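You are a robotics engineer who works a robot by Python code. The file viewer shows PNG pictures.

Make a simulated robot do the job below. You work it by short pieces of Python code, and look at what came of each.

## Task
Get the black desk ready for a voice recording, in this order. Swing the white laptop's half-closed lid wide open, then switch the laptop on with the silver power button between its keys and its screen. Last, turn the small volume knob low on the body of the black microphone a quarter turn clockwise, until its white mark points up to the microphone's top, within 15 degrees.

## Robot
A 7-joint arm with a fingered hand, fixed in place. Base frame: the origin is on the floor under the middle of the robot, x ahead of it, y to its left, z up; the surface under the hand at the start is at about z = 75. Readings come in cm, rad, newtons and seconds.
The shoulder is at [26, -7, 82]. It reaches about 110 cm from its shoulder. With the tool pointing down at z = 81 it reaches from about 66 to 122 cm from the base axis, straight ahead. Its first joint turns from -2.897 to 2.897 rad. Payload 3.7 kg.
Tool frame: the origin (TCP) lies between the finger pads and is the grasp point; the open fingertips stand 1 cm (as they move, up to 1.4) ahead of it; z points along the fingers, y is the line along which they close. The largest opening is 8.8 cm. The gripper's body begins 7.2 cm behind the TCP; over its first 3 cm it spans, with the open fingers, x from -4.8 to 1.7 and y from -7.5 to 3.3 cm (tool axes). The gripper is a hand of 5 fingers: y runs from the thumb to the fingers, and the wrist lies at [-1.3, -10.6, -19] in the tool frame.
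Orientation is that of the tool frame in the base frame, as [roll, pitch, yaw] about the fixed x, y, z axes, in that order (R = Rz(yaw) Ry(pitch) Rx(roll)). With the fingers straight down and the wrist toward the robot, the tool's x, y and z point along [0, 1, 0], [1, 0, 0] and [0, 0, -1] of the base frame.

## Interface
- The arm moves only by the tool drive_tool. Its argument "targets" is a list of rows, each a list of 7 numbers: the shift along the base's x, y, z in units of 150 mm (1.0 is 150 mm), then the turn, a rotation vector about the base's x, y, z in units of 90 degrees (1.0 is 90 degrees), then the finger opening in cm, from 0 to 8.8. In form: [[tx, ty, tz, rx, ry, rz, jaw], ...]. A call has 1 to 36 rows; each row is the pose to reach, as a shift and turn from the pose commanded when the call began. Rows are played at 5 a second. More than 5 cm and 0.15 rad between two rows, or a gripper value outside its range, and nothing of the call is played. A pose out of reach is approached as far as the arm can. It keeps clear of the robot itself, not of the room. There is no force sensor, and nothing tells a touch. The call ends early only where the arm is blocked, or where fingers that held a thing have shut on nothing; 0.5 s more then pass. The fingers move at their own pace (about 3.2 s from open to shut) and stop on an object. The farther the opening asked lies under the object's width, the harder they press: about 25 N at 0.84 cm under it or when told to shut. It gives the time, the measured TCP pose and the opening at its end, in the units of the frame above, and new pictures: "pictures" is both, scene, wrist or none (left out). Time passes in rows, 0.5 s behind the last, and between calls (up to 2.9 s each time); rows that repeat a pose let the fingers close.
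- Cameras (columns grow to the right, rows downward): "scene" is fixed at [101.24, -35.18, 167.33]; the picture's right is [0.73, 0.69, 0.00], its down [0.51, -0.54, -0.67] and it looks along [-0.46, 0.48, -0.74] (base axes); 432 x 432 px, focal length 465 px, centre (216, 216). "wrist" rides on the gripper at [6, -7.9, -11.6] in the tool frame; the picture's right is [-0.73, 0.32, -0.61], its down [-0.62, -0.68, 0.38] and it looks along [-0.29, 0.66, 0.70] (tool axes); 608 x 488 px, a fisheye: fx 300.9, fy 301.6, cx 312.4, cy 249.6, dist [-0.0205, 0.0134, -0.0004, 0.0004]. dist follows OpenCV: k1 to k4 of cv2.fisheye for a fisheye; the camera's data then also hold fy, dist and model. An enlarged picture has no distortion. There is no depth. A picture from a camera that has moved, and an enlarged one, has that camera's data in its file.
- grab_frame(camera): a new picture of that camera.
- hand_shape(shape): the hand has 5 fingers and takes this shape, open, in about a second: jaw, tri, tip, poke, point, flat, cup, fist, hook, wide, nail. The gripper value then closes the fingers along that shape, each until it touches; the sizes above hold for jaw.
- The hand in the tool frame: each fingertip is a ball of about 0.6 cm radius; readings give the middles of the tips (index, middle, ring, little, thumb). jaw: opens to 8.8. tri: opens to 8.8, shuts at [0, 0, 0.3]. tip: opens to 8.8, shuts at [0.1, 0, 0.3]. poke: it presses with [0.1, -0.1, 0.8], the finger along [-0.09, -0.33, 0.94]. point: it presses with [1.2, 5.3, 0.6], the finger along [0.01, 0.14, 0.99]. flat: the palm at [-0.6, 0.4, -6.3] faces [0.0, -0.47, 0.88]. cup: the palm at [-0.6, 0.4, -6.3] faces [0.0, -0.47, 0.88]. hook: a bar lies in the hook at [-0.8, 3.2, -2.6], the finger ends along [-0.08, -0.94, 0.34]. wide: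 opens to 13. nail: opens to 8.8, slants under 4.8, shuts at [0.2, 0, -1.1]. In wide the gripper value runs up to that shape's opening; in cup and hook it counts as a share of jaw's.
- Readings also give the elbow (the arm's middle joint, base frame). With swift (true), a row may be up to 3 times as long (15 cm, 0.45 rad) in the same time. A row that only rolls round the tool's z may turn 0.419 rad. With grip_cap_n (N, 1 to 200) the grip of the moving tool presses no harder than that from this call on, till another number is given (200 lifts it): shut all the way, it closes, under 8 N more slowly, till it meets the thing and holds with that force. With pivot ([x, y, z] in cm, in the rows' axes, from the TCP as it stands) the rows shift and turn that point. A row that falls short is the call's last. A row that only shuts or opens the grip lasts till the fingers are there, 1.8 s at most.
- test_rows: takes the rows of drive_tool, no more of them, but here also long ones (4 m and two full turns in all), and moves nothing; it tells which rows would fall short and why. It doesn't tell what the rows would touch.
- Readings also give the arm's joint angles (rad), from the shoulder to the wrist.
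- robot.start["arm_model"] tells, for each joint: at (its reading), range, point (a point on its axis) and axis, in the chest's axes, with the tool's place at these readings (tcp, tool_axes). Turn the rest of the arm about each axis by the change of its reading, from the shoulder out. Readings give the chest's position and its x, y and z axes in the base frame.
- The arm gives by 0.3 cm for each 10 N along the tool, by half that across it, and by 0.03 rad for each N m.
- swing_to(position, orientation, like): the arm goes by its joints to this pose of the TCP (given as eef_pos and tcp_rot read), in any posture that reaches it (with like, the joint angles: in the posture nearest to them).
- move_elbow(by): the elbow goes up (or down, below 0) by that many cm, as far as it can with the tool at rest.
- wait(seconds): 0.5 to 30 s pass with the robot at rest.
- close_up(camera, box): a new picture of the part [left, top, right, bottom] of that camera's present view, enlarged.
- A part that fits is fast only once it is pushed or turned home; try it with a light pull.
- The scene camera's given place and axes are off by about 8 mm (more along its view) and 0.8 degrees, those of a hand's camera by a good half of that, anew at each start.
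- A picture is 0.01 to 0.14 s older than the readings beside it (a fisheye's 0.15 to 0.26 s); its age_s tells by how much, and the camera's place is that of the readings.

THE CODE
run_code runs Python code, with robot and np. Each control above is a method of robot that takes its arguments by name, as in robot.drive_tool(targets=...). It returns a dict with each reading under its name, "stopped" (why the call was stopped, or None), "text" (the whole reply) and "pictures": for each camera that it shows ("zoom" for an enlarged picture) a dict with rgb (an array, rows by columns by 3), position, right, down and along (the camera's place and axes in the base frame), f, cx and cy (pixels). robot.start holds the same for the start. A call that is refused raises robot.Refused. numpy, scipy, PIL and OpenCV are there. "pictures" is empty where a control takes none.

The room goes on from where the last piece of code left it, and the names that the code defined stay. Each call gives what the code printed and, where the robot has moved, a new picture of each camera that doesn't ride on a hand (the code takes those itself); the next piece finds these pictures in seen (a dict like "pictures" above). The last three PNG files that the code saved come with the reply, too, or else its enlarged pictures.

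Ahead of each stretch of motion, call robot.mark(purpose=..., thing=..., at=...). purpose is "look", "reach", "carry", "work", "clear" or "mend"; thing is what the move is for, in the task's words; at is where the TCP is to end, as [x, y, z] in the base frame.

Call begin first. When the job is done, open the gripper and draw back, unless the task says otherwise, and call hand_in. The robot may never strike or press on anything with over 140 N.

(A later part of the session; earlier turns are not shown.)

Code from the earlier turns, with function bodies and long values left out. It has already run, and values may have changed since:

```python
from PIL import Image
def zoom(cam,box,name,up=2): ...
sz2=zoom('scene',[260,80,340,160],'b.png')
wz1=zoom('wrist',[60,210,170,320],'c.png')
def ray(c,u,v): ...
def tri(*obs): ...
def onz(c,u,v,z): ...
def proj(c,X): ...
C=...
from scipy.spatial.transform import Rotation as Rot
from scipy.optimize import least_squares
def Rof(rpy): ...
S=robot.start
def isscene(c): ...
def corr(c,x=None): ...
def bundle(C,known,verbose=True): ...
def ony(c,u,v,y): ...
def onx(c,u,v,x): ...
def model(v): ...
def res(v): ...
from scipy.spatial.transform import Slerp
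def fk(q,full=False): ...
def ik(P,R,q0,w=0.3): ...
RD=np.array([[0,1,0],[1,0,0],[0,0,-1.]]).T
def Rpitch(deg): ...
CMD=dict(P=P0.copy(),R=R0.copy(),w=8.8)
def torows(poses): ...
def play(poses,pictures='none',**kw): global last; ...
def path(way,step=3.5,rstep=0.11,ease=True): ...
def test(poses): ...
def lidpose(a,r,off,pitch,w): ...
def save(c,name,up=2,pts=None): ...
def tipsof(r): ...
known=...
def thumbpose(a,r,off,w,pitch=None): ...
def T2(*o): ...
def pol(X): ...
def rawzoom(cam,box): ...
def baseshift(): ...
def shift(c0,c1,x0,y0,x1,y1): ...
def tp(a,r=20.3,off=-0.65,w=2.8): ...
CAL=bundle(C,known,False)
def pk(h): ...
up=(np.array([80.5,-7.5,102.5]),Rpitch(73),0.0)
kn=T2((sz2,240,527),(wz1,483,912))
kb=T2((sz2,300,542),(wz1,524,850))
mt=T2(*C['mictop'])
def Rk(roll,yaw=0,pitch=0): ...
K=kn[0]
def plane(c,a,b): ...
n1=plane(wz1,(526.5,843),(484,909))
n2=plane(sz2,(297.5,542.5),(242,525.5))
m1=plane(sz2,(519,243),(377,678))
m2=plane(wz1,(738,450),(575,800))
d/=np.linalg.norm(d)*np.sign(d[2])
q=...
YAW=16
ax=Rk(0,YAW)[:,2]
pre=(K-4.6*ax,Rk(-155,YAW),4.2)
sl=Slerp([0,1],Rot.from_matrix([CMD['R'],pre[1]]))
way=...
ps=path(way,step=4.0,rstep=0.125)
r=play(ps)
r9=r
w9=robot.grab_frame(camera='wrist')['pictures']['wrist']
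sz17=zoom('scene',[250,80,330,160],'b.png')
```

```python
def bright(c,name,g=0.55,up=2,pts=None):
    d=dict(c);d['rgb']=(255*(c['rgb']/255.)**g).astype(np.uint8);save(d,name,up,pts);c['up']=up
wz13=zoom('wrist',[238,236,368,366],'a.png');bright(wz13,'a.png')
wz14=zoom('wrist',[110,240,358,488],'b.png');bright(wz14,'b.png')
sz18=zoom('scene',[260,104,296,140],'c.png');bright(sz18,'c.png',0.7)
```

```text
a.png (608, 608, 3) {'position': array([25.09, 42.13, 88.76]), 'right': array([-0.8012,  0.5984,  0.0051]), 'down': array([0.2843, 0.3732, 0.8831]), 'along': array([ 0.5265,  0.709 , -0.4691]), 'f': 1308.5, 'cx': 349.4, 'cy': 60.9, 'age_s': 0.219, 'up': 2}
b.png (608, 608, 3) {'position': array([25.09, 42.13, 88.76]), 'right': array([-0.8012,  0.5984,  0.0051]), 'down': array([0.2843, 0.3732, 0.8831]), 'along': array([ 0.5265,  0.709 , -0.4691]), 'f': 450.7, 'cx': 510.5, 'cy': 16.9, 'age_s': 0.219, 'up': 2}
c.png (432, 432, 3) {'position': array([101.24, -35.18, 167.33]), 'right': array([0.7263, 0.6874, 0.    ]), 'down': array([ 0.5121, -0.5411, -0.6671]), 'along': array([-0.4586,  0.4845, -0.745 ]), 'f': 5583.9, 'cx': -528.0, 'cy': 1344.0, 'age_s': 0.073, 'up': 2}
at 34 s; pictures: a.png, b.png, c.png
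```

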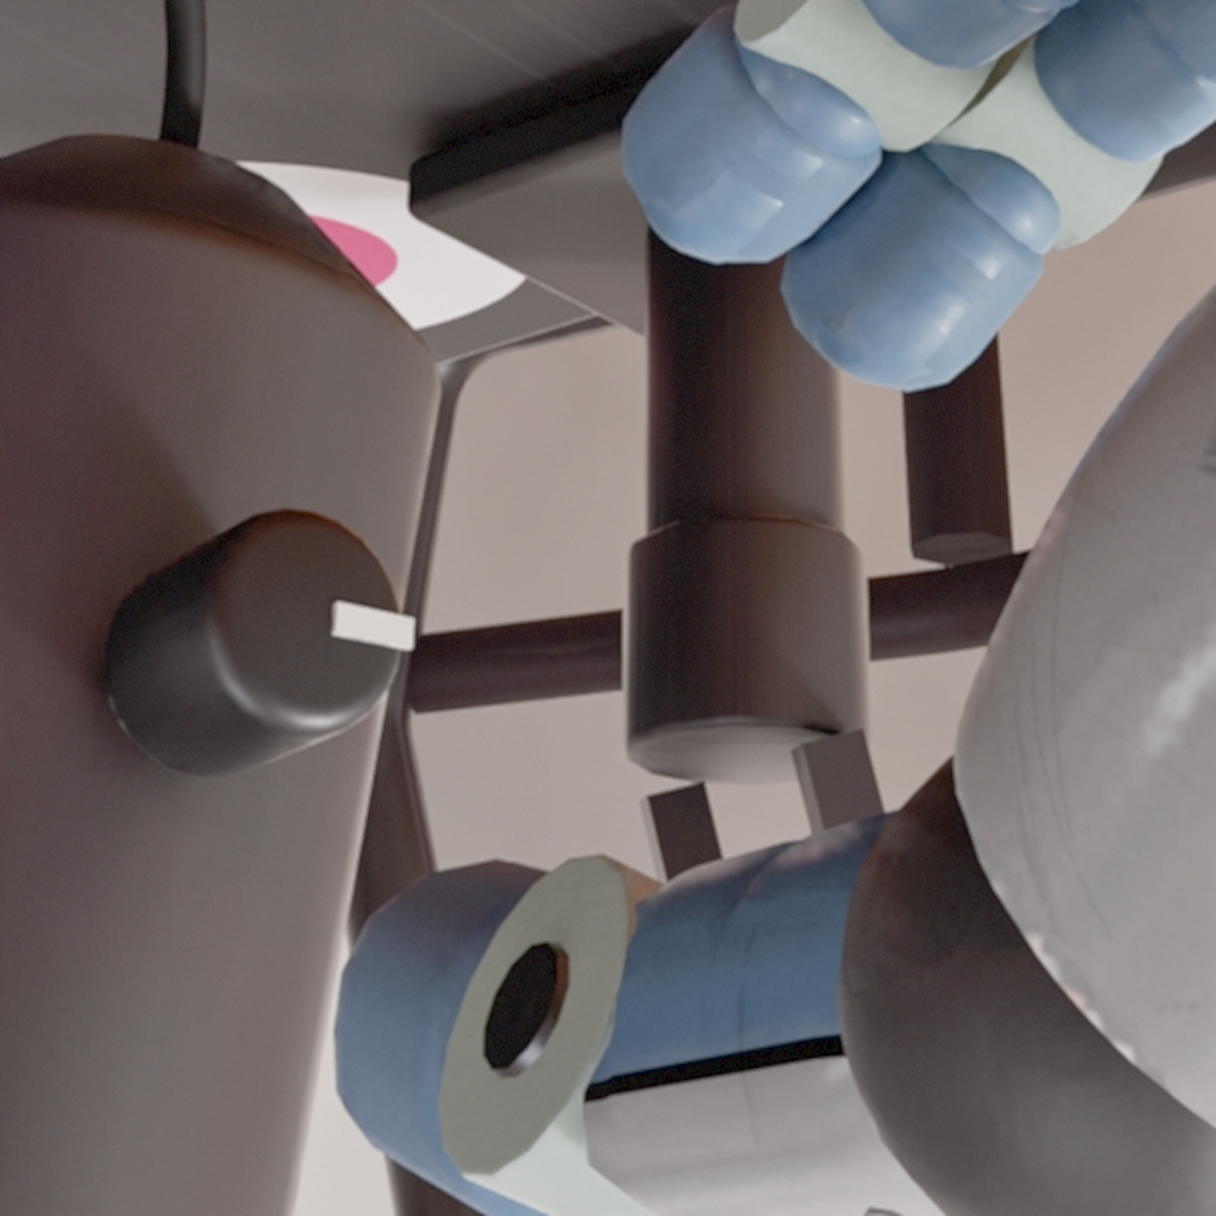

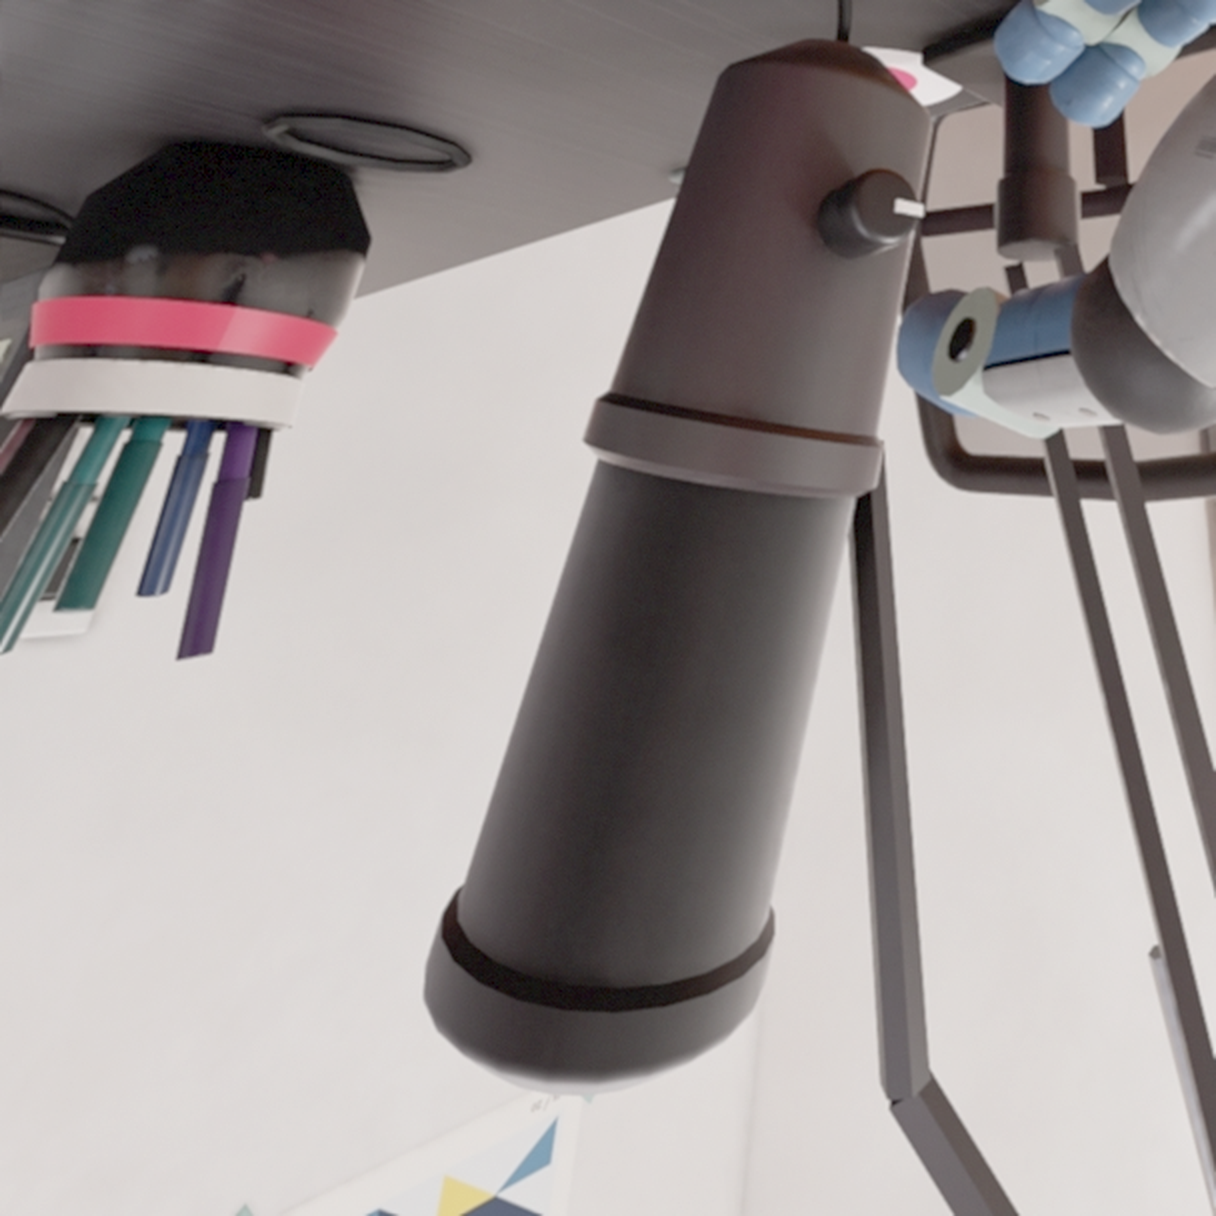

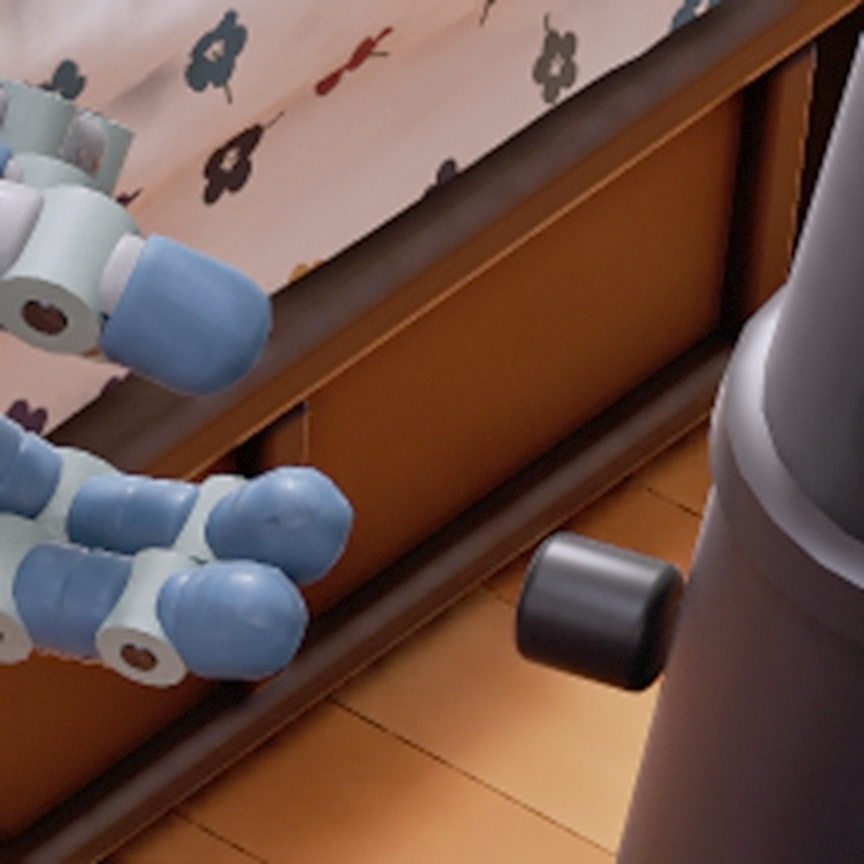

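```python
t9=tipsof(r9)
known2=known+[(sz18,(249,622),t9[0],.06),(sz18,(296,523),t9[1],.06),(sz18,(203,327),t9[4],.06),(wz13,(735,150),t9[0],.07),(wz13,(905,272),t9[1],.07),(wz13,(478,1008),t9[4],.07)]
C2={k:v for k,v in C.items() if k not in('bc1',)}
C2['mk_out']=[(wz1,436,904),(wz13,414,634)];C2['mk_in']=[(wz1,471,913),(wz13,334,619)]
C2['bc2']=C['bc2']+[(wz13,413,211)]
C2['purple']=C['purple']+[(wz14,196,657)]
C2['tie']=C['tie']+[(wz14,367,142)]
C2['kface']=[(wz13,312,618),(wz1,482,914),(sz18,537,590)]
CAL0=CAL.copy();CAL=bundle(C2,known2,False);print(CAL.round(2))
for k in ('mk_out','mk_in','bc2','kface','purple','tie'): print(k,T2(*C2[k]))
print(proj(corr(sz18),t9[[0,1,4]]).round(),proj(corr(wz13),t9[[0,1,4]]).round())
def frame(yaw,pitch): 
    R=Rot.from_euler('ZY',[yaw,pitch],degrees=True).as_matrix();return R[:,0],R[:,1],R[:,2]
th=np.linspace(0,2*np.pi,72,endpoint=False)
def knobpts(v):
    a,b,c=frame(v[3],v[4]);rr,L=v[5],v[6];f=0.15;P=[]
    for ph in np.linspace(0,np.pi/2,4):
        for s_ in (f-f*np.cos(ph),L-f+f*np.cos(ph)):
            P.append(v[:3]+s_*a+(rr-f+f*np.sin(ph))*(np.outer(np.cos(th),b)+np.outer(np.sin(th),c)))
    return np.vstack(P)
from scipy.spatial import ConvexHull
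sil=[(wz13,[(285,510),(330,520),(370,553),(397,600),(396,675),(370,712),(330,738),(260,765),(205,775),(160,765),(120,725),(105,675),(115,615),(150,575),(200,546),(250,518)],16),
(sz18,[(562,533),(600,541),(660,560),(682,582),(660,675),(635,691),(580,677),(525,657),(515,625),(523,580),(540,546)],135),
(wz1,[(487,833),(463,868),(441,900),(528,915),(547,885),(566,853),(510,927),(480,921)],55)]
def kres(v):
    r=[]
    for i,(c,pts,D) in enumerate(sil):
        uv=proj(corr(c),knobpts(v))+v[7+2*i:9+2*i]*c['f']*2/D;E=ConvexHull(uv).equations
        r+=list((np.array(pts)@E[:,:2].T+E[:,2]).max(1)/(c['f']*2)*D/0.02)
    return np.r_[r,v[7:9]/0.05,v[9:11]/0.08,v[11:13]/0.2]
s=least_squares(kres,np.r_[T2(*C2['kface'])[0],16,5,0.8,1.6,np.zeros(6)],diff_step=1e-5);KV=s.x;print(KV.round(2),s.cost)
# microphone axis from its straight outlines
def mid(c,l,r_):
    a=plane(c,*l);b=plane(c,*r_);n=a+b*np.sign(a@b);return n/np.linalg.norm(n)
ns=[mid(wz14,((597,465),(461,885)),((856,500),(772,905))),mid(sz2,((400,245),(350,405)),((612,300),(560,460))),mid(wz1,((545,465),(489,600)),((868,565),(790,685)))]
d=np.linalg.svd(np.array(ns))[2][-1];MA=d*np.sign(d[2]);print('mic axis',MA.round(3),np.array(ns)@MA)
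a,b,c=frame(KV[3],KV[4]);print('knob axis',a.round(3),'dot',a@MA)
def onplane(cam,u,v,P,n):
    p,d=ray(corr(cam),u,v);return p+d*((P-p)@n)/(d@n)
def markang(cam,pin,pout,P,a):
    m=onplane(cam,*pout,P,a)-onplane(cam,*pin,P,a);u=MA-a*(a@MA)
    return np.degrees(np.arctan2(np.cross(u,m)@a,u@m))
print('mark from up',markang(wz13,(334,619),(414,634),KV[:3],a))
```

```text
[ 0.09 -0.51  0.4  -0.24 -1.38  0.3  -0.34  0.53  0.63  0.22 -0.06 -0.08]
mk_out (array([37.97, 55.5 , 83.5 ]), [0.01, 0.01])
mk_in (array([38.14, 54.91, 83.5 ]), [0.0, 0.0])
bc2 (array([44.49, 62.04, 75.71]), [0.02, 0.06, 0.06])
kface (array([38.23, 54.78, 83.52]), [0.01, 0.02, 0.02])
purple (array([72.57, 55.96, 93.22]), [0.04, 0.05, 0.05])
tie (array([68.07, 54.43, 75.27]), [0.03, 0.14, 0.13])
[[253. 619.]
 [285. 524.]
 [208. 341.]] [[705. 162.]
 [882. 278.]
 [500. 967.]]
[ 3.819e+01  5.474e+01  8.351e+01  1.300e+01 -1.280e+00  7.500e-01
  1.660e+00  4.000e-02  0.000e+00  7.000e-02  0.000e+00 -9.000e-02
 -3.000e-02] 28.11260858591216
mic axis [ 0.172 -0.041  0.984] [-0.00050381 -0.00014506 -0.00049625]
knob axis [0.974 0.225 0.022] dot 0.18025072958375354
mark from up -96.76340810987479
at 34 s; pictures: none, as the robot has not moved
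```

```python
lines=[(wz14,[(718,80),(665,230),(612,390),(930,125),(905,280),(878,435)]),(sz18,[(713,495),(668,680),(622,860)]),(sz2,[(530,555),(478,680)]),(wz1,[(455,665),(424,780)])]
def mres(v):
    P=np.array([v[0],v[1],83.5]);r=[]
    for c,pts in lines:
        for u,vv in pts:
            p,d=ray(corr(c),u,vv);n=np.cross(d,MA);n/=np.linalg.norm(n);r.append(abs((P-p)@n)-v[2])
    return r
s=least_squares(mres,[42.5,56,2.8]);MP=np.array([*s.x[:2],83.5]);MR=s.x[2];print(s.x.round(2),np.round(s.fun,2))
K=np.array([38.2,54.76,83.51]);YAW=15;ax=Rk(0,YAW)[:,2]
T3=np.array([[0.67,1.26,0.38],[-0.71,1.26,0.35],[0,-1.3,0.25]])
def gp(roll,depth,w): R=Rk(roll,YAW);return (K+depth*ax-R@[0,0.08,0],R,w)
for depth in (0.2,0.35,0.5):
    for roll in (-155,-110,-63):
        p,R,_=gp(roll,depth,0);X=p+T3@R.T
        print(depth,roll,(np.linalg.norm(np.cross(X-MP,MA),axis=1)-MR-0.62).round(2))
```

```text
[42.74 56.08  2.74] [-0.09  0.01  0.04 -0.12  0.06  0.18  0.1  -0.01 -0.08  0.13 -0.09  0.06
 -0.2 ]
0.2 -155 [0.55 0.75 1.11]
0.2 -110 [0.63 0.98 1.17]
0.2 -63 [0.9  1.   1.01]
0.35 -155 [0.4  0.61 0.96]
0.35 -110 [0.48 0.84 1.03]
0.35 -63 [0.76 0.86 0.87]
0.5 -155 [0.25 0.47 0.82]
0.5 -110 [0.34 0.7  0.89]
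0.5 -63 [0.62 0.71 0.73]
at 34 s; pictures: none, as the robot has not moved
```

```python
B2=np.array([-0.1,0,-0.04])
def gq(roll,depth,w): p,R,w=gp(roll,depth,w);return (p+B2,R,w)
g=gq(-155,0.45,2.6)
robot.mark(purpose='reach',thing="microphone's volume knob",at=[float(x) for x in g[0]])
r=play([gq(-155,d,w) for d,w in ((-3.8,3.7),(-2.4,3.2),(-1.1,2.6),(-0.1,2.6),(0.35,2.6),(0.45,2.6))],grip_cap_n=10)
wz15=zoom('wrist',[250,236,380,366],'a.png');bright(wz15,'a.png',pts=np.r_[[K,K+1.6*ax],tipsof(r)])
sz19=zoom('scene',[266,108,302,144],'b.png');bright(sz19,'b.png',0.7,pts=np.r_[[K,K+1.6*ax],tipsof(r)])
print('knob face in tool',Rof(r['tcp_rot']).T@(K-r['eef_pos']))
```

```text
t: 35.6
eef_pos: [38.42, 54.94, 83.87]
tcp_rot: [-1.561, 0.431, -1.307]
width: 2.44
shape: tri
fingertips: [[0.67, 1.86, 0.27], [-0.72, 1.75, 0.3], [-2.08, -0.64, -4.68], [-3.07, -0.67, -5.36], [0.01, -1.6, 0.19]]
joint angles: [-1.422, 0.461, 0.304, 1.983, -1.552, 0.977, -0.36]
elbow: [28.11, 17.26, 122.2]
joints allow a turn about the tool's z of: [2.967, -2.793]
chest position: [26.04, 0.05, 82.06]
chest axes: [[1.0, 0.0, -0.0007], [0.0, 1.0, -0.0007], [0.0007, 0.0007, 1.0]]
stopped None err [-0.12  0.1   0.33] [-0.16 -0.57 -0.12]
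a.png (608, 608, 3) {'position': array([29.32, 43.57, 88.44]), 'right': array([-0.7905,  0.6123,  0.0076]), 'down': array([0.2933, 0.3678, 0.8824]), 'along': array([ 0.5376,  0.6998, -0.4705]), 'f': 1309.8, 'cx': 291.2, 'cy': 61.8, 'age_s': 0.226, 'up': 2}
b.png (432, 432, 3) {'position': array([101.24, -35.18, 167.33]), 'right': array([0.7263, 0.6874, 0.    ]), 'down': array([ 0.5121, -0.5411, -0.6671]), 'along': array([-0.4586,  0.4845, -0.745 ]), 'f': 5583.9, 'cx': -600.0, 'cy': 1296.0, 'age_s': 0.113, 'up': 2}
knob face in tool [ 0.25616371  0.27589046 -0.26203933]
at 36 s; pictures: scene, a.png, b.png
```

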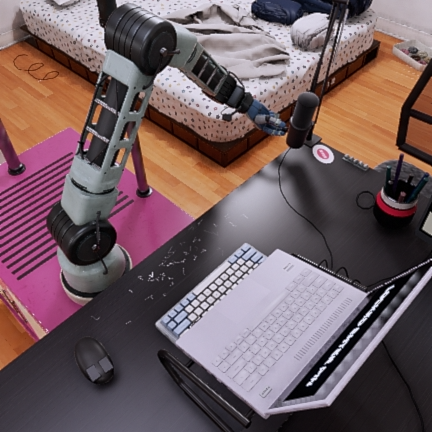

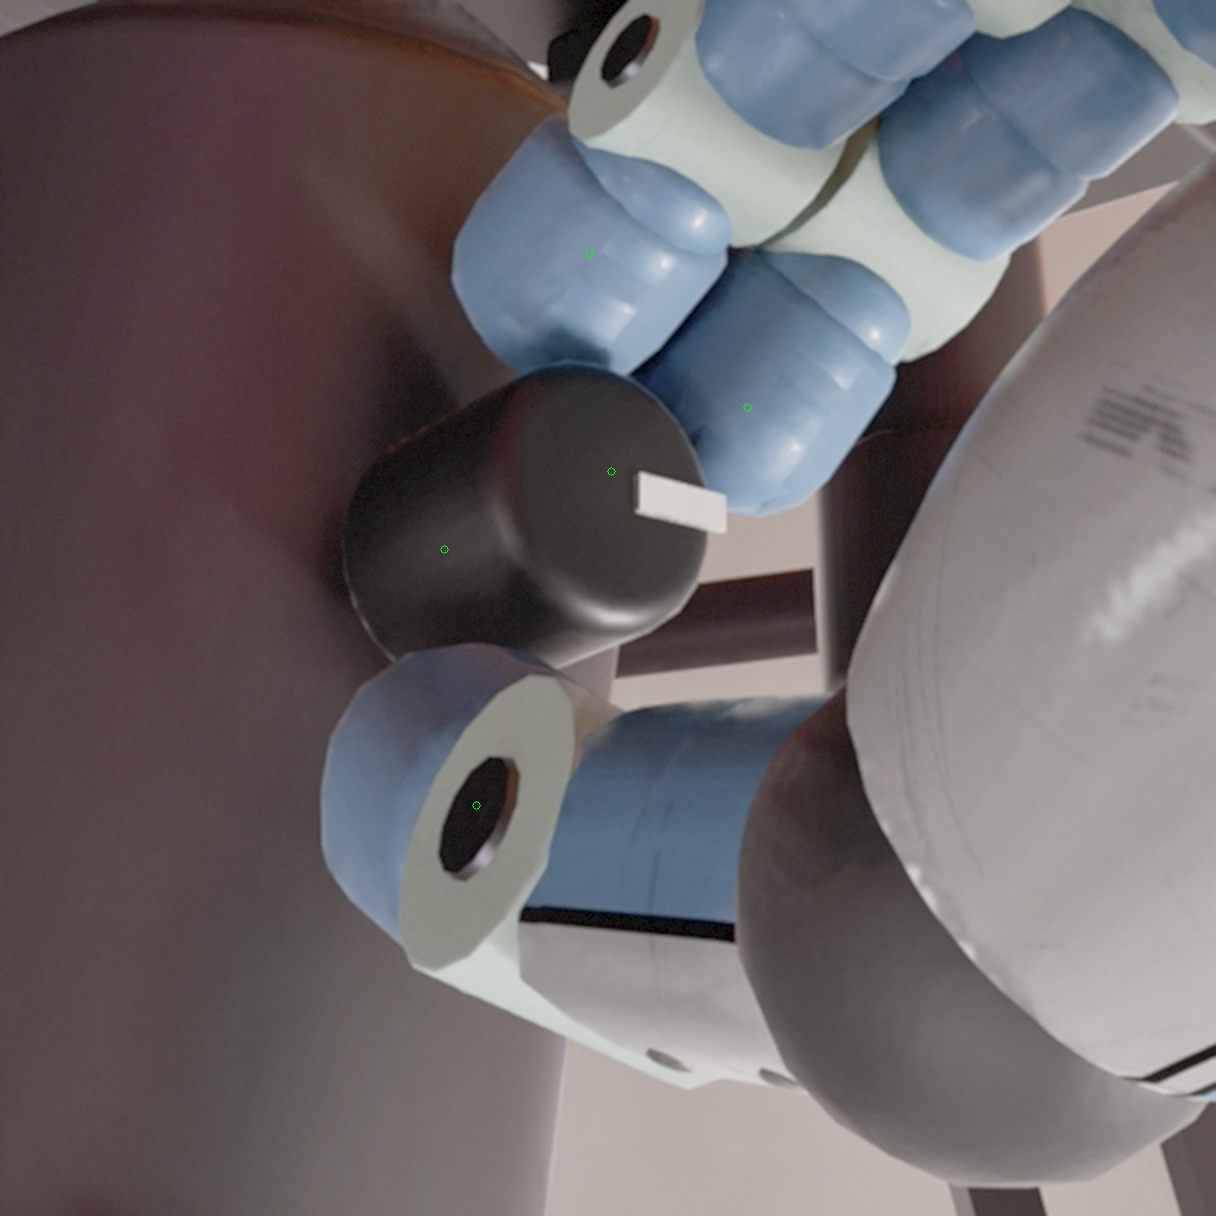

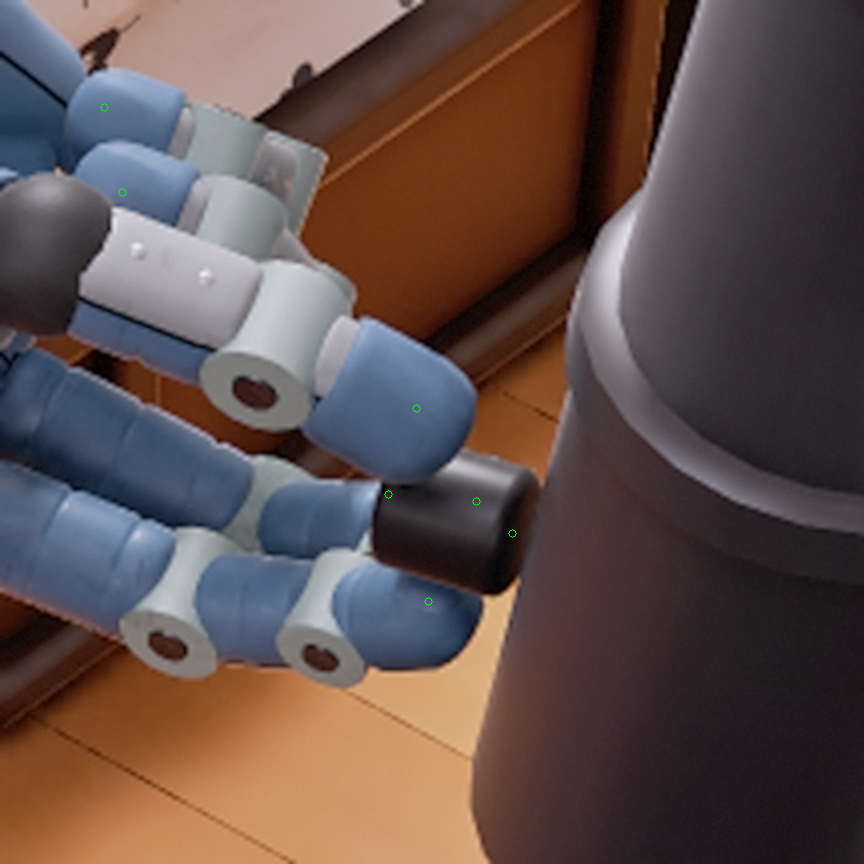

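```python
B2=np.array([0.04,-0.06,-0.2])
g=gq(-155,0.45,0)
robot.mark(purpose='reach',thing="microphone's volume knob",at=[float(x) for x in g[0]])
r=play([gq(-155,0.45,2.1),g],grip_cap_n=10)
wz16=zoom('wrist',[250,236,380,366],'a.png');bright(wz16,'a.png',pts=np.r_[[K,K+1.6*ax],tipsof(r)])
sz20=zoom('scene',[266,108,302,144],'b.png');bright(sz20,'b.png',0.7,pts=np.r_[[K,K+1.6*ax],tipsof(r)])
print('knob face in tool',Rof(r['tcp_rot']).T@(K-r['eef_pos']))
```

```text
t: 37.3
eef_pos: [38.68, 54.86, 83.59]
tcp_rot: [-1.562, 0.431, -1.309]
width: 0.94
shape: tri
fingertips: [[0.76, 1.08, 0.29], [-0.83, 1.0, 0.34], [-2.1, -0.59, -5.05], [-2.97, -0.66, -5.64], [0.0, -0.99, 0.2]]
joint angles: [-1.421, 0.463, 0.302, 1.984, -1.555, 0.974, -0.356]
elbow: [28.07, 17.19, 122.09]
joints allow a turn about the tool's z of: [2.967, -2.967]
chest position: [26.04, 0.05, 82.06]
chest axes: [[1.0, 0.0, -0.0007], [0.0, 1.0, -0.0008], [0.0007, 0.0008, 1.0]]
stopped None err [-0.    0.08  0.21] [-0.18 -0.52 -0.21]
a.png (608, 608, 3) {'position': array([29.54, 43.58, 88.22]), 'right': array([-0.7902,  0.6128,  0.0064]), 'down': array([0.2925, 0.3678, 0.8827]), 'along': array([ 0.5385,  0.6995, -0.4699]), 'f': 1309.8, 'cx': 291.2, 'cy': 61.8, 'age_s': 0.23, 'up': 2}
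b.png (432, 432, 3) {'position': array([101.24, -35.18, 167.33]), 'right': array([0.7263, 0.6874, 0.    ]), 'down': array([ 0.5121, -0.5411, -0.6671]), 'along': array([-0.4586,  0.4845, -0.745 ]), 'f': 5583.9, 'cx': -600.0, 'cy': 1296.0, 'age_s': 0.083, 'up': 2}
knob face in tool [ 0.00831094  0.07992167 -0.49024836]
at 37 s; pictures: scene, a.png, b.png
```

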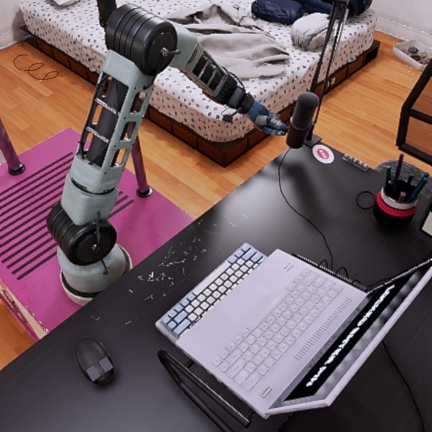

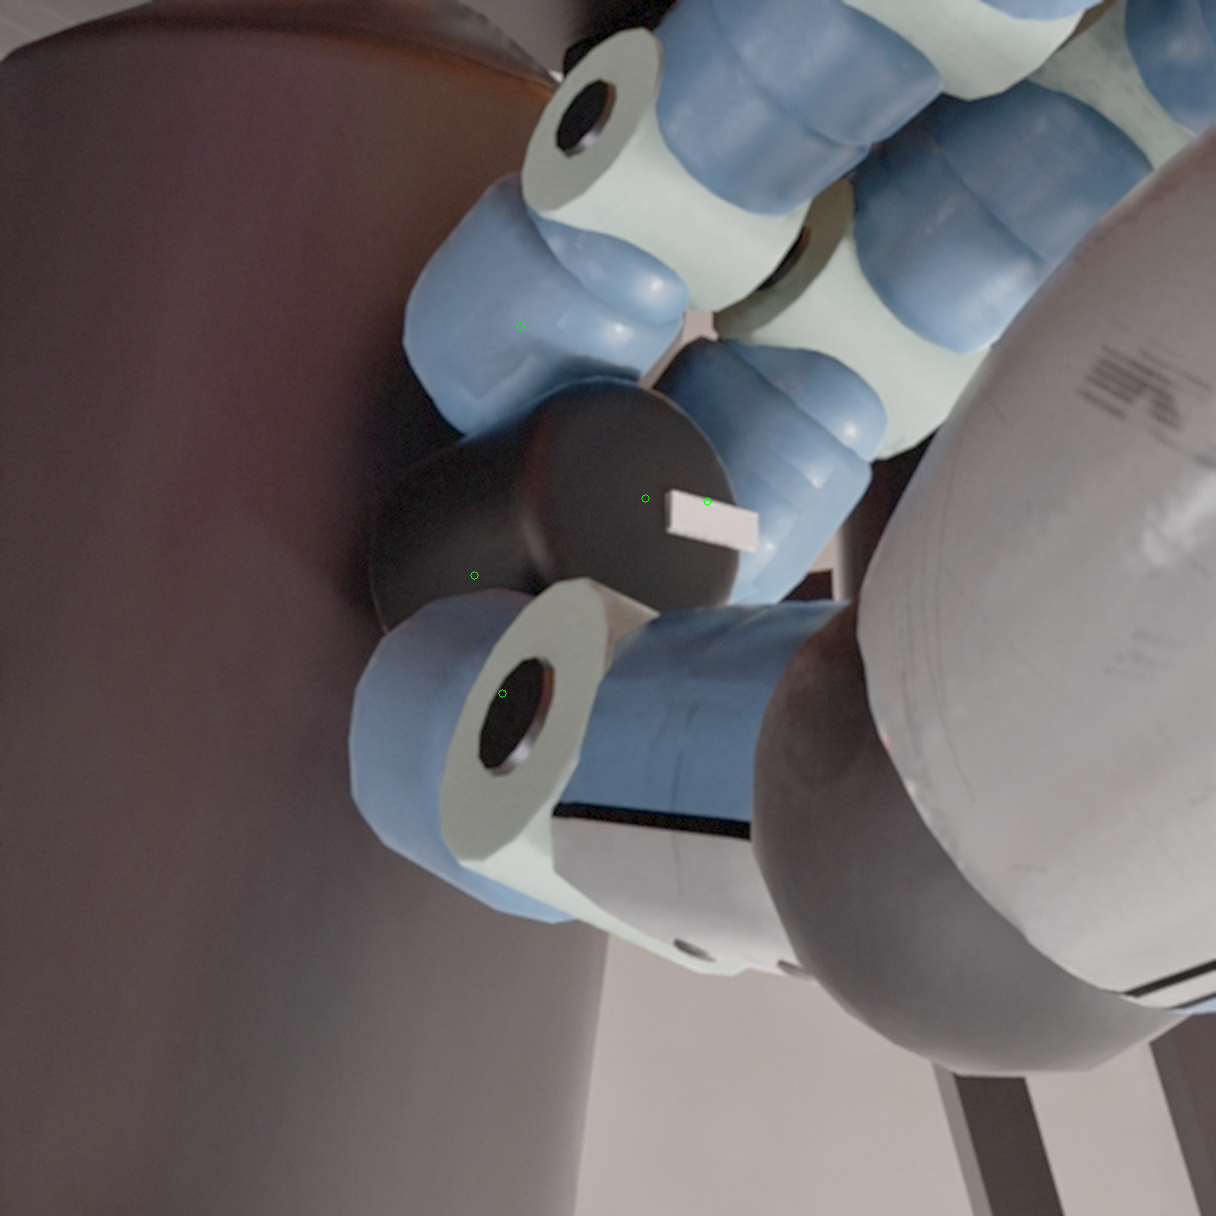

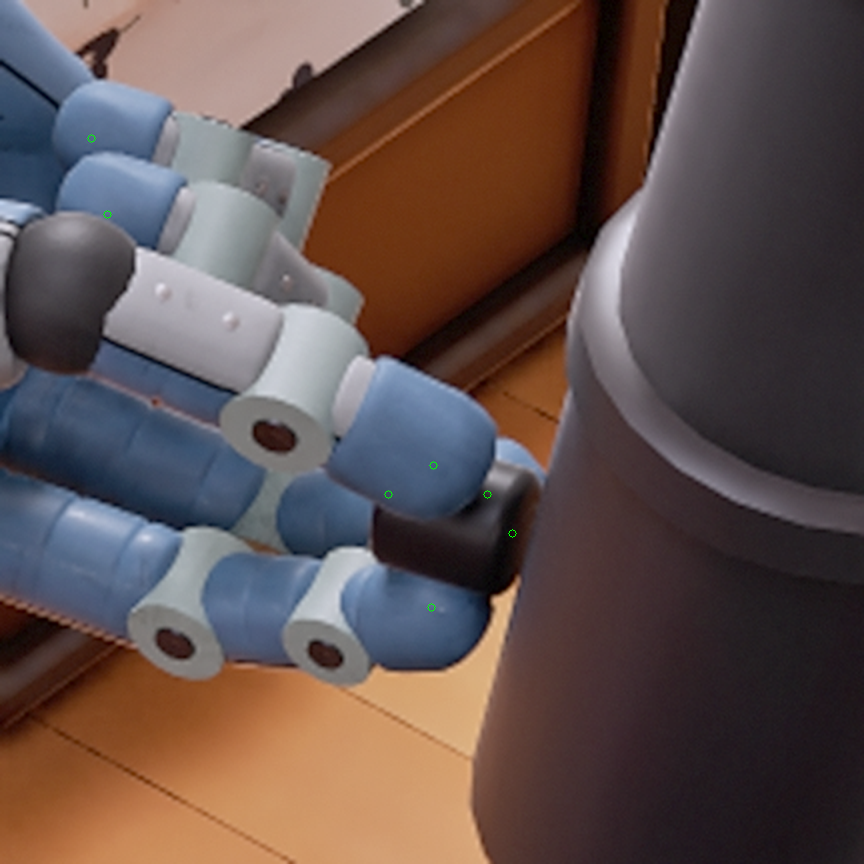

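```python
Bs=B2.copy();Be=np.array([0.0,-0.02,-0.1])
fr=np.cumsum([0.35,0.7]+[1]*9+[0.7,0.35]);fr/=fr[-1]
ps=[]
for f in fr:
    B2=Bs+(Be-Bs)*f;ps.append(gq(-155+91*f,0.45,0))
robot.mark(purpose='work',thing="microphone's volume knob",at=[float(x) for x in ps[-1][0]])
r=play(ps)
wz17=zoom('wrist',[250,236,380,366],'a.png');bright(wz17,'a.png',pts=np.r_[[K,K+0.8*(MA-ax*(ax@MA)),K+[0,0,0.8]],tipsof(r)])
sz21=zoom('scene',[266,108,302,144],'b.png');bright(sz21,'b.png',0.7,pts=np.r_[[K,K+1.6*ax],tipsof(r)])
print('knob face in tool',Rof(r['tcp_rot']).T@(K-r['eef_pos']))
```

```text
t: 40.4
eef_pos: [38.6, 54.85, 83.48]
tcp_rot: [1.594, 1.118, 1.851]
width: 0.95
shape: tri
fingertips: [[0.76, 1.08, 0.29], [-0.71, 1.04, 0.24], [-2.14, -0.41, -5.49], [-3.1, -0.52, -5.94], [0.07, -1.08, 0.2]]
joint angles: [-1.367, 0.63, 0.326, 2.208, -2.466, 1.709, 1.581]
elbow: [30.8, 23.02, 117.51]
joints allow a turn about the tool's z of: [1.396, -4.538]
chest position: [26.05, 0.05, 82.05]
chest axes: [[1.0, -0.0001, -0.0008], [0.0001, 1.0, -0.0008], [0.0008, 0.0008, 1.0]]
stopped None err [-0.05  0.06  0.11] [-0.21  0.55 -0.14]
a.png (608, 608, 3) {'position': array([28.33, 47.52, 74.84]), 'right': array([-0.573 , -0.1785,  0.7999]), 'down': array([ 0.5985, -0.7578,  0.2597]), 'along': array([0.5598, 0.6275, 0.5411]), 'f': 1309.8, 'cx': 291.2, 'cy': 61.8, 'age_s': 0.236, 'up': 2}
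b.png (432, 432, 3) {'position': array([101.24, -35.18, 167.33]), 'right': array([0.7263, 0.6874, 0.    ]), 'down': array([ 0.5121, -0.5411, -0.6671]), 'along': array([-0.4586,  0.4845, -0.745 ]), 'f': 5583.9, 'cx': -600.0, 'cy': 1296.0, 'age_s': 0.057, 'up': 2}
knob face in tool [-0.01642011  0.02531784 -0.40998706]
at 40 s; pictures: scene, a.png, b.png
```

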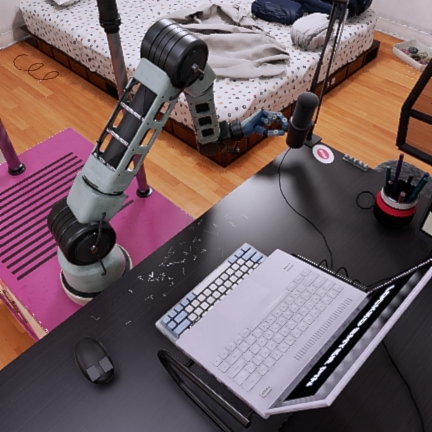

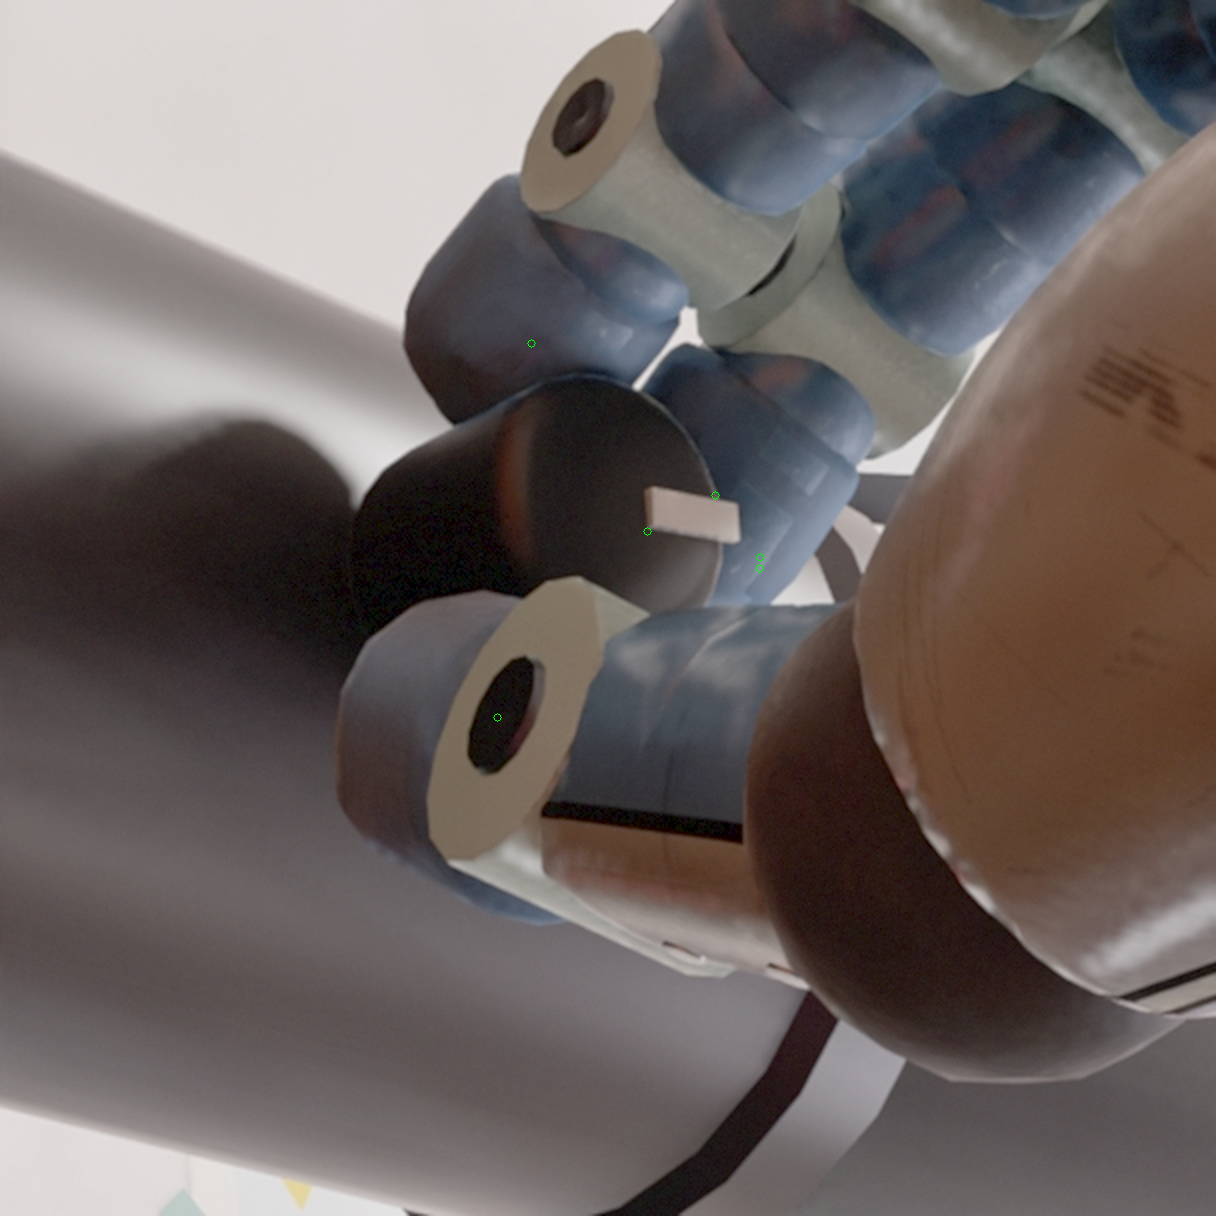

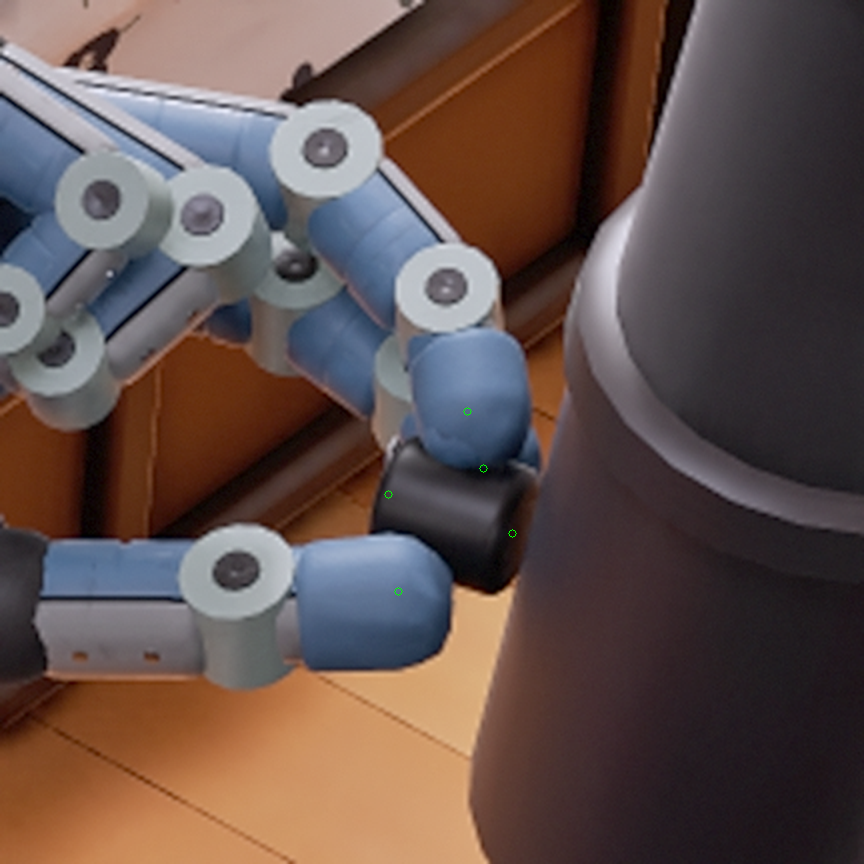

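```python
a0=markang(wz16,(670,511),(758,532),K,ax);a1=markang(wz17,(650,508),(738,523),K,ax)
print('before',a0,'after',a1)
if abs(a1)<8.5:
    end=(K-8.0*ax+[0,0,1.0],Rk(-72,YAW),8.8)
    robot.mark(purpose='clear',thing="microphone's volume knob",at=[float(x) for x in end[0]])
    ps=[gq(-64,0.45,3.2)]+[gq(-64,d,w) for d,w in ((-0.2,3.8),(-1.4,4.6),(-3,5.5))]
    ps+=[(K-4.8*ax+[0,0,0.2],Rk(-66,YAW),6.5),(K-6.4*ax+[0,0,0.6],Rk(-69,YAW),7.5),(K-7.5*ax+[0,0,0.9],Rk(-71,YAW),8.3),end]
    test(ps)
    r=play(ps)
    w10=robot.grab_frame(camera='wrist')['pictures']['wrist'];bright(w10,'a.png',0.7)
    u,v=proj(corr(w10),K)[0]/2
    wz18=zoom('wrist',[int(u-50),int(v-50),int(u+50),int(v+50)],'b.png');bright(wz18,'b.png')
```

```text
before -96.00304420376276 after -7.9230210995397234
every row is in reach
fingertips at the last pose, as now bent (base frame): [[30.3, 54.1, 84.2], [30.5, 53.5, 85.6], [25.3, 50.4, 86.5], [25.0, 49.9, 87.5], [30.8, 51.8, 84.2]]
t: 43.1
eef_pos: [30.35, 52.66, 84.73]
tcp_rot: [1.579, 1.265, 1.835]
width: 8.21
shape: tri
fingertips: [[0.72, 4.77, 0.27], [-0.65, 5.02, 0.3], [-2.17, -0.64, -4.73], [-3.13, -0.71, -5.14], [0.0, -4.9, 0.2]]
joint angles: [-1.473, 0.574, 0.41, 2.241, -2.302, 1.691, 1.398]
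elbow: [27.21, 21.58, 119.07]
joints allow a turn about the tool's z of: [0.698, -3.491]
chest position: [26.03, 0.05, 82.06]
chest axes: [[1.0, 0.0, -0.0006], [0.0, 1.0, -0.0007], [0.0006, 0.0007, 1.0]]
stopped None err [-0.12 -0.03  0.22] [-0.5   0.01 -0.31]
b.png (608, 608, 3) {'position': array([20.5 , 44.17, 76.64]), 'right': array([-0.6073, -0.0689,  0.7914]), 'down': array([ 0.5848, -0.713 ,  0.3868]), 'along': array([0.5376, 0.6978, 0.4734]), 'f': 1525.6, 'cx': 778.2, 'cy': -115.0, 'age_s': 0.226, 'up': 2}
at 43 s; pictures: scene, a.png, b.png
```

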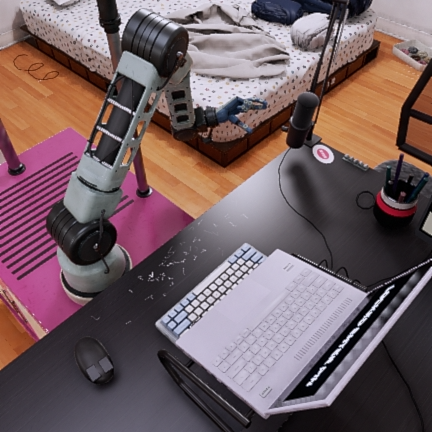

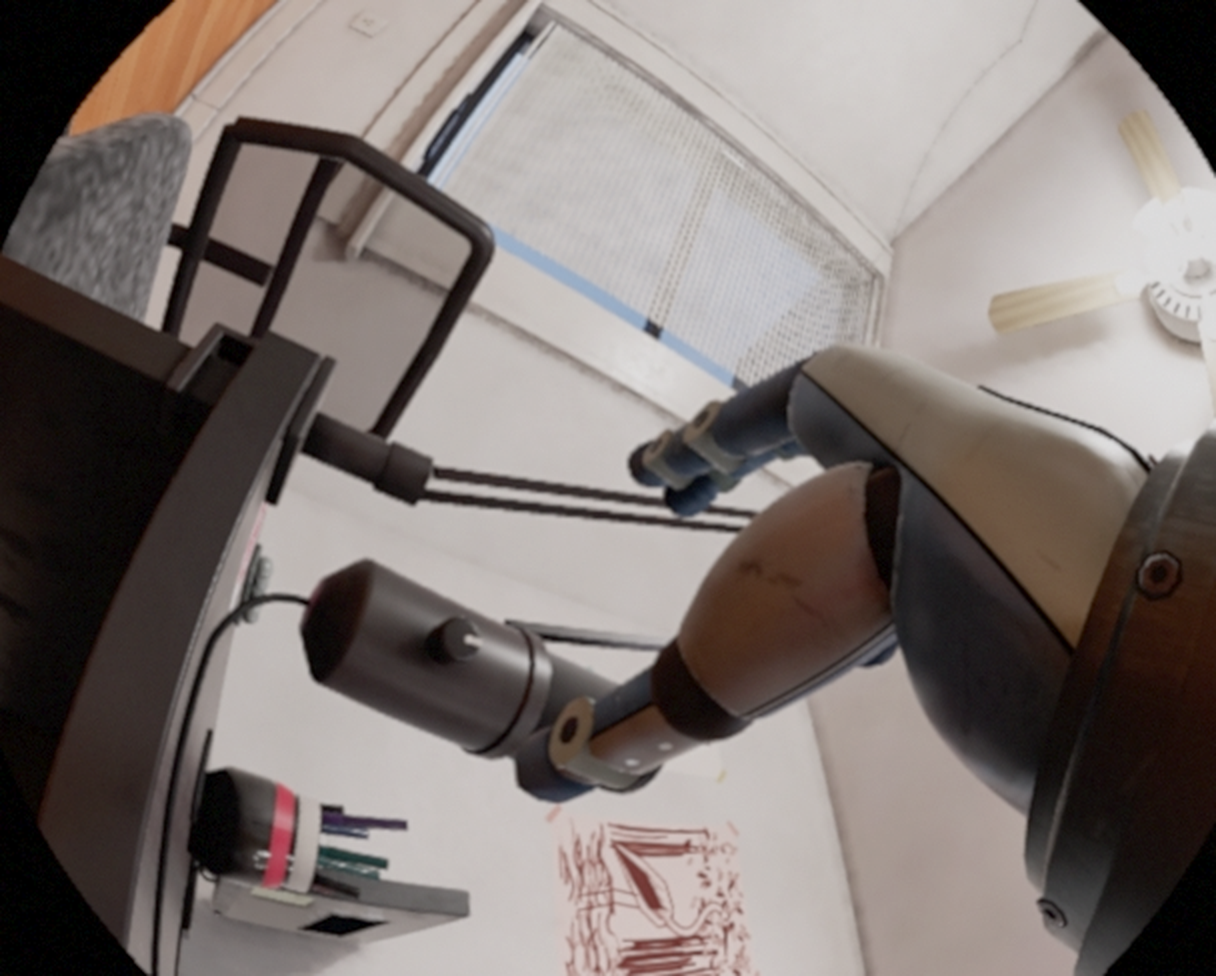

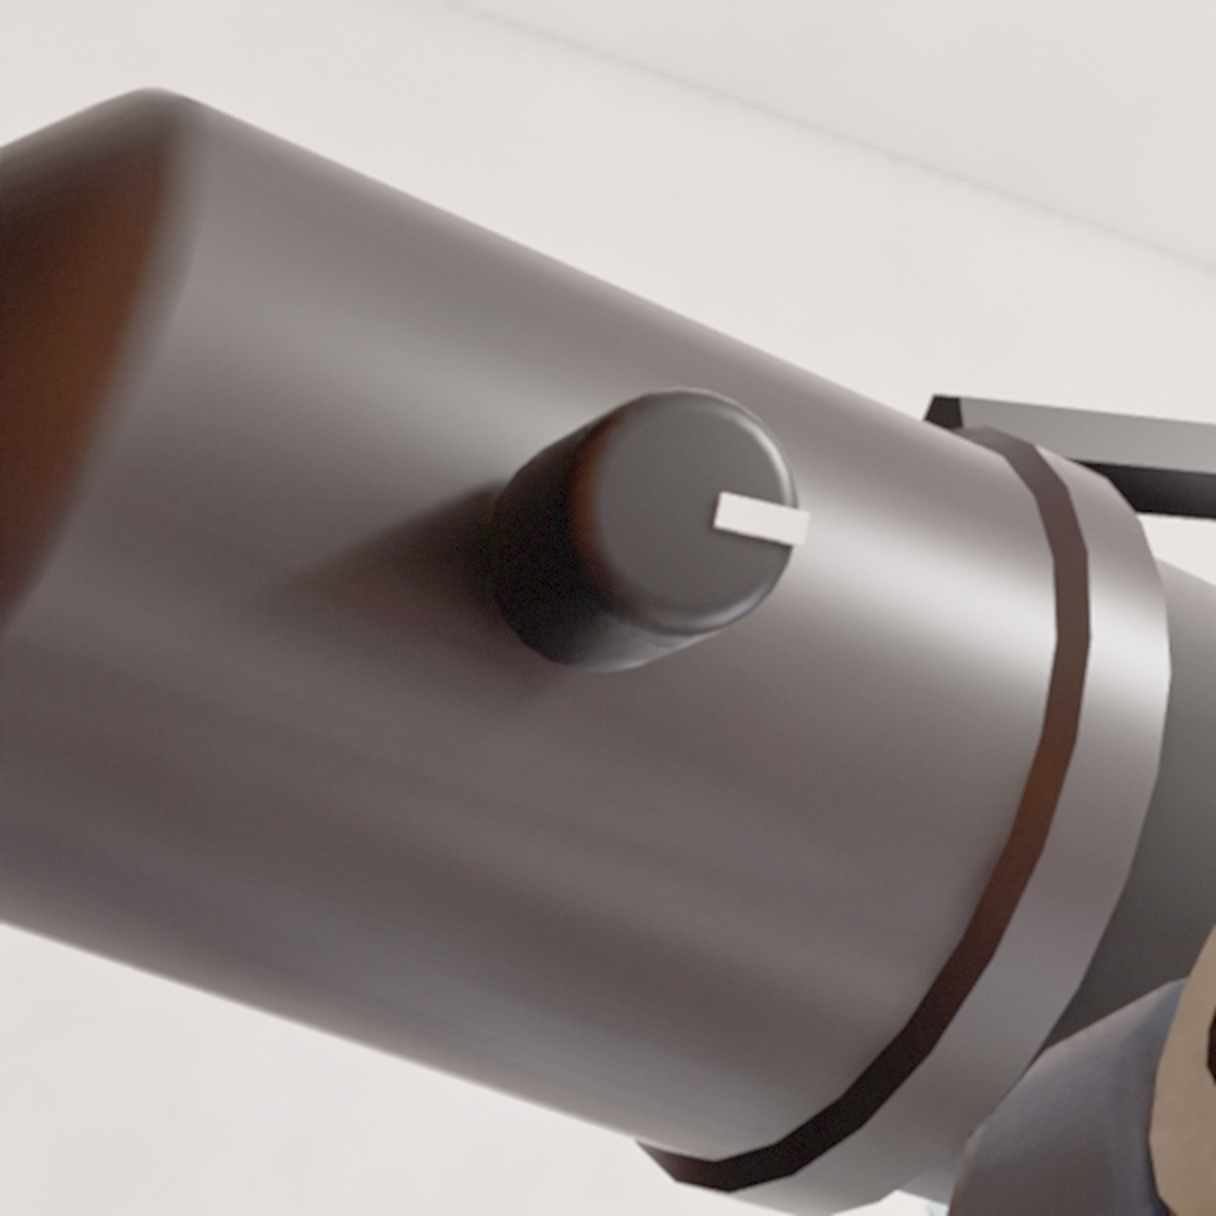

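```python
a2=markang(wz18,(717,509),(808,529),K,ax)
m=onplane(wz18,808,529,K,ax)-onplane(wz18,717,509,K,ax)
print('from mic axis',round(a2,1),'turned',round(a2-a0,1),'from vertical',round(np.degrees(np.arccos(m[2]/np.linalg.norm(m))),1))
print('laptop base shift px',baseshift())
f=robot.grab_frame(camera='scene')['pictures']['scene']
Image.fromarray(np.hstack([S['pictures']['scene']['rgb'],f['rgb']])).resize((1728,864),Image.LANCZOS).save('a.png')
print('lid',pol(ony(corr(f),330.5,407.5,-12.7)))
```

```text
from mic axis -9.0 turned 87.0 from vertical 4.1
laptop base shift px (array([-1, -1]), 0.96)
lid (np.float64(22.12), np.float64(113.6))
at 43 s; pictures: a.png
```

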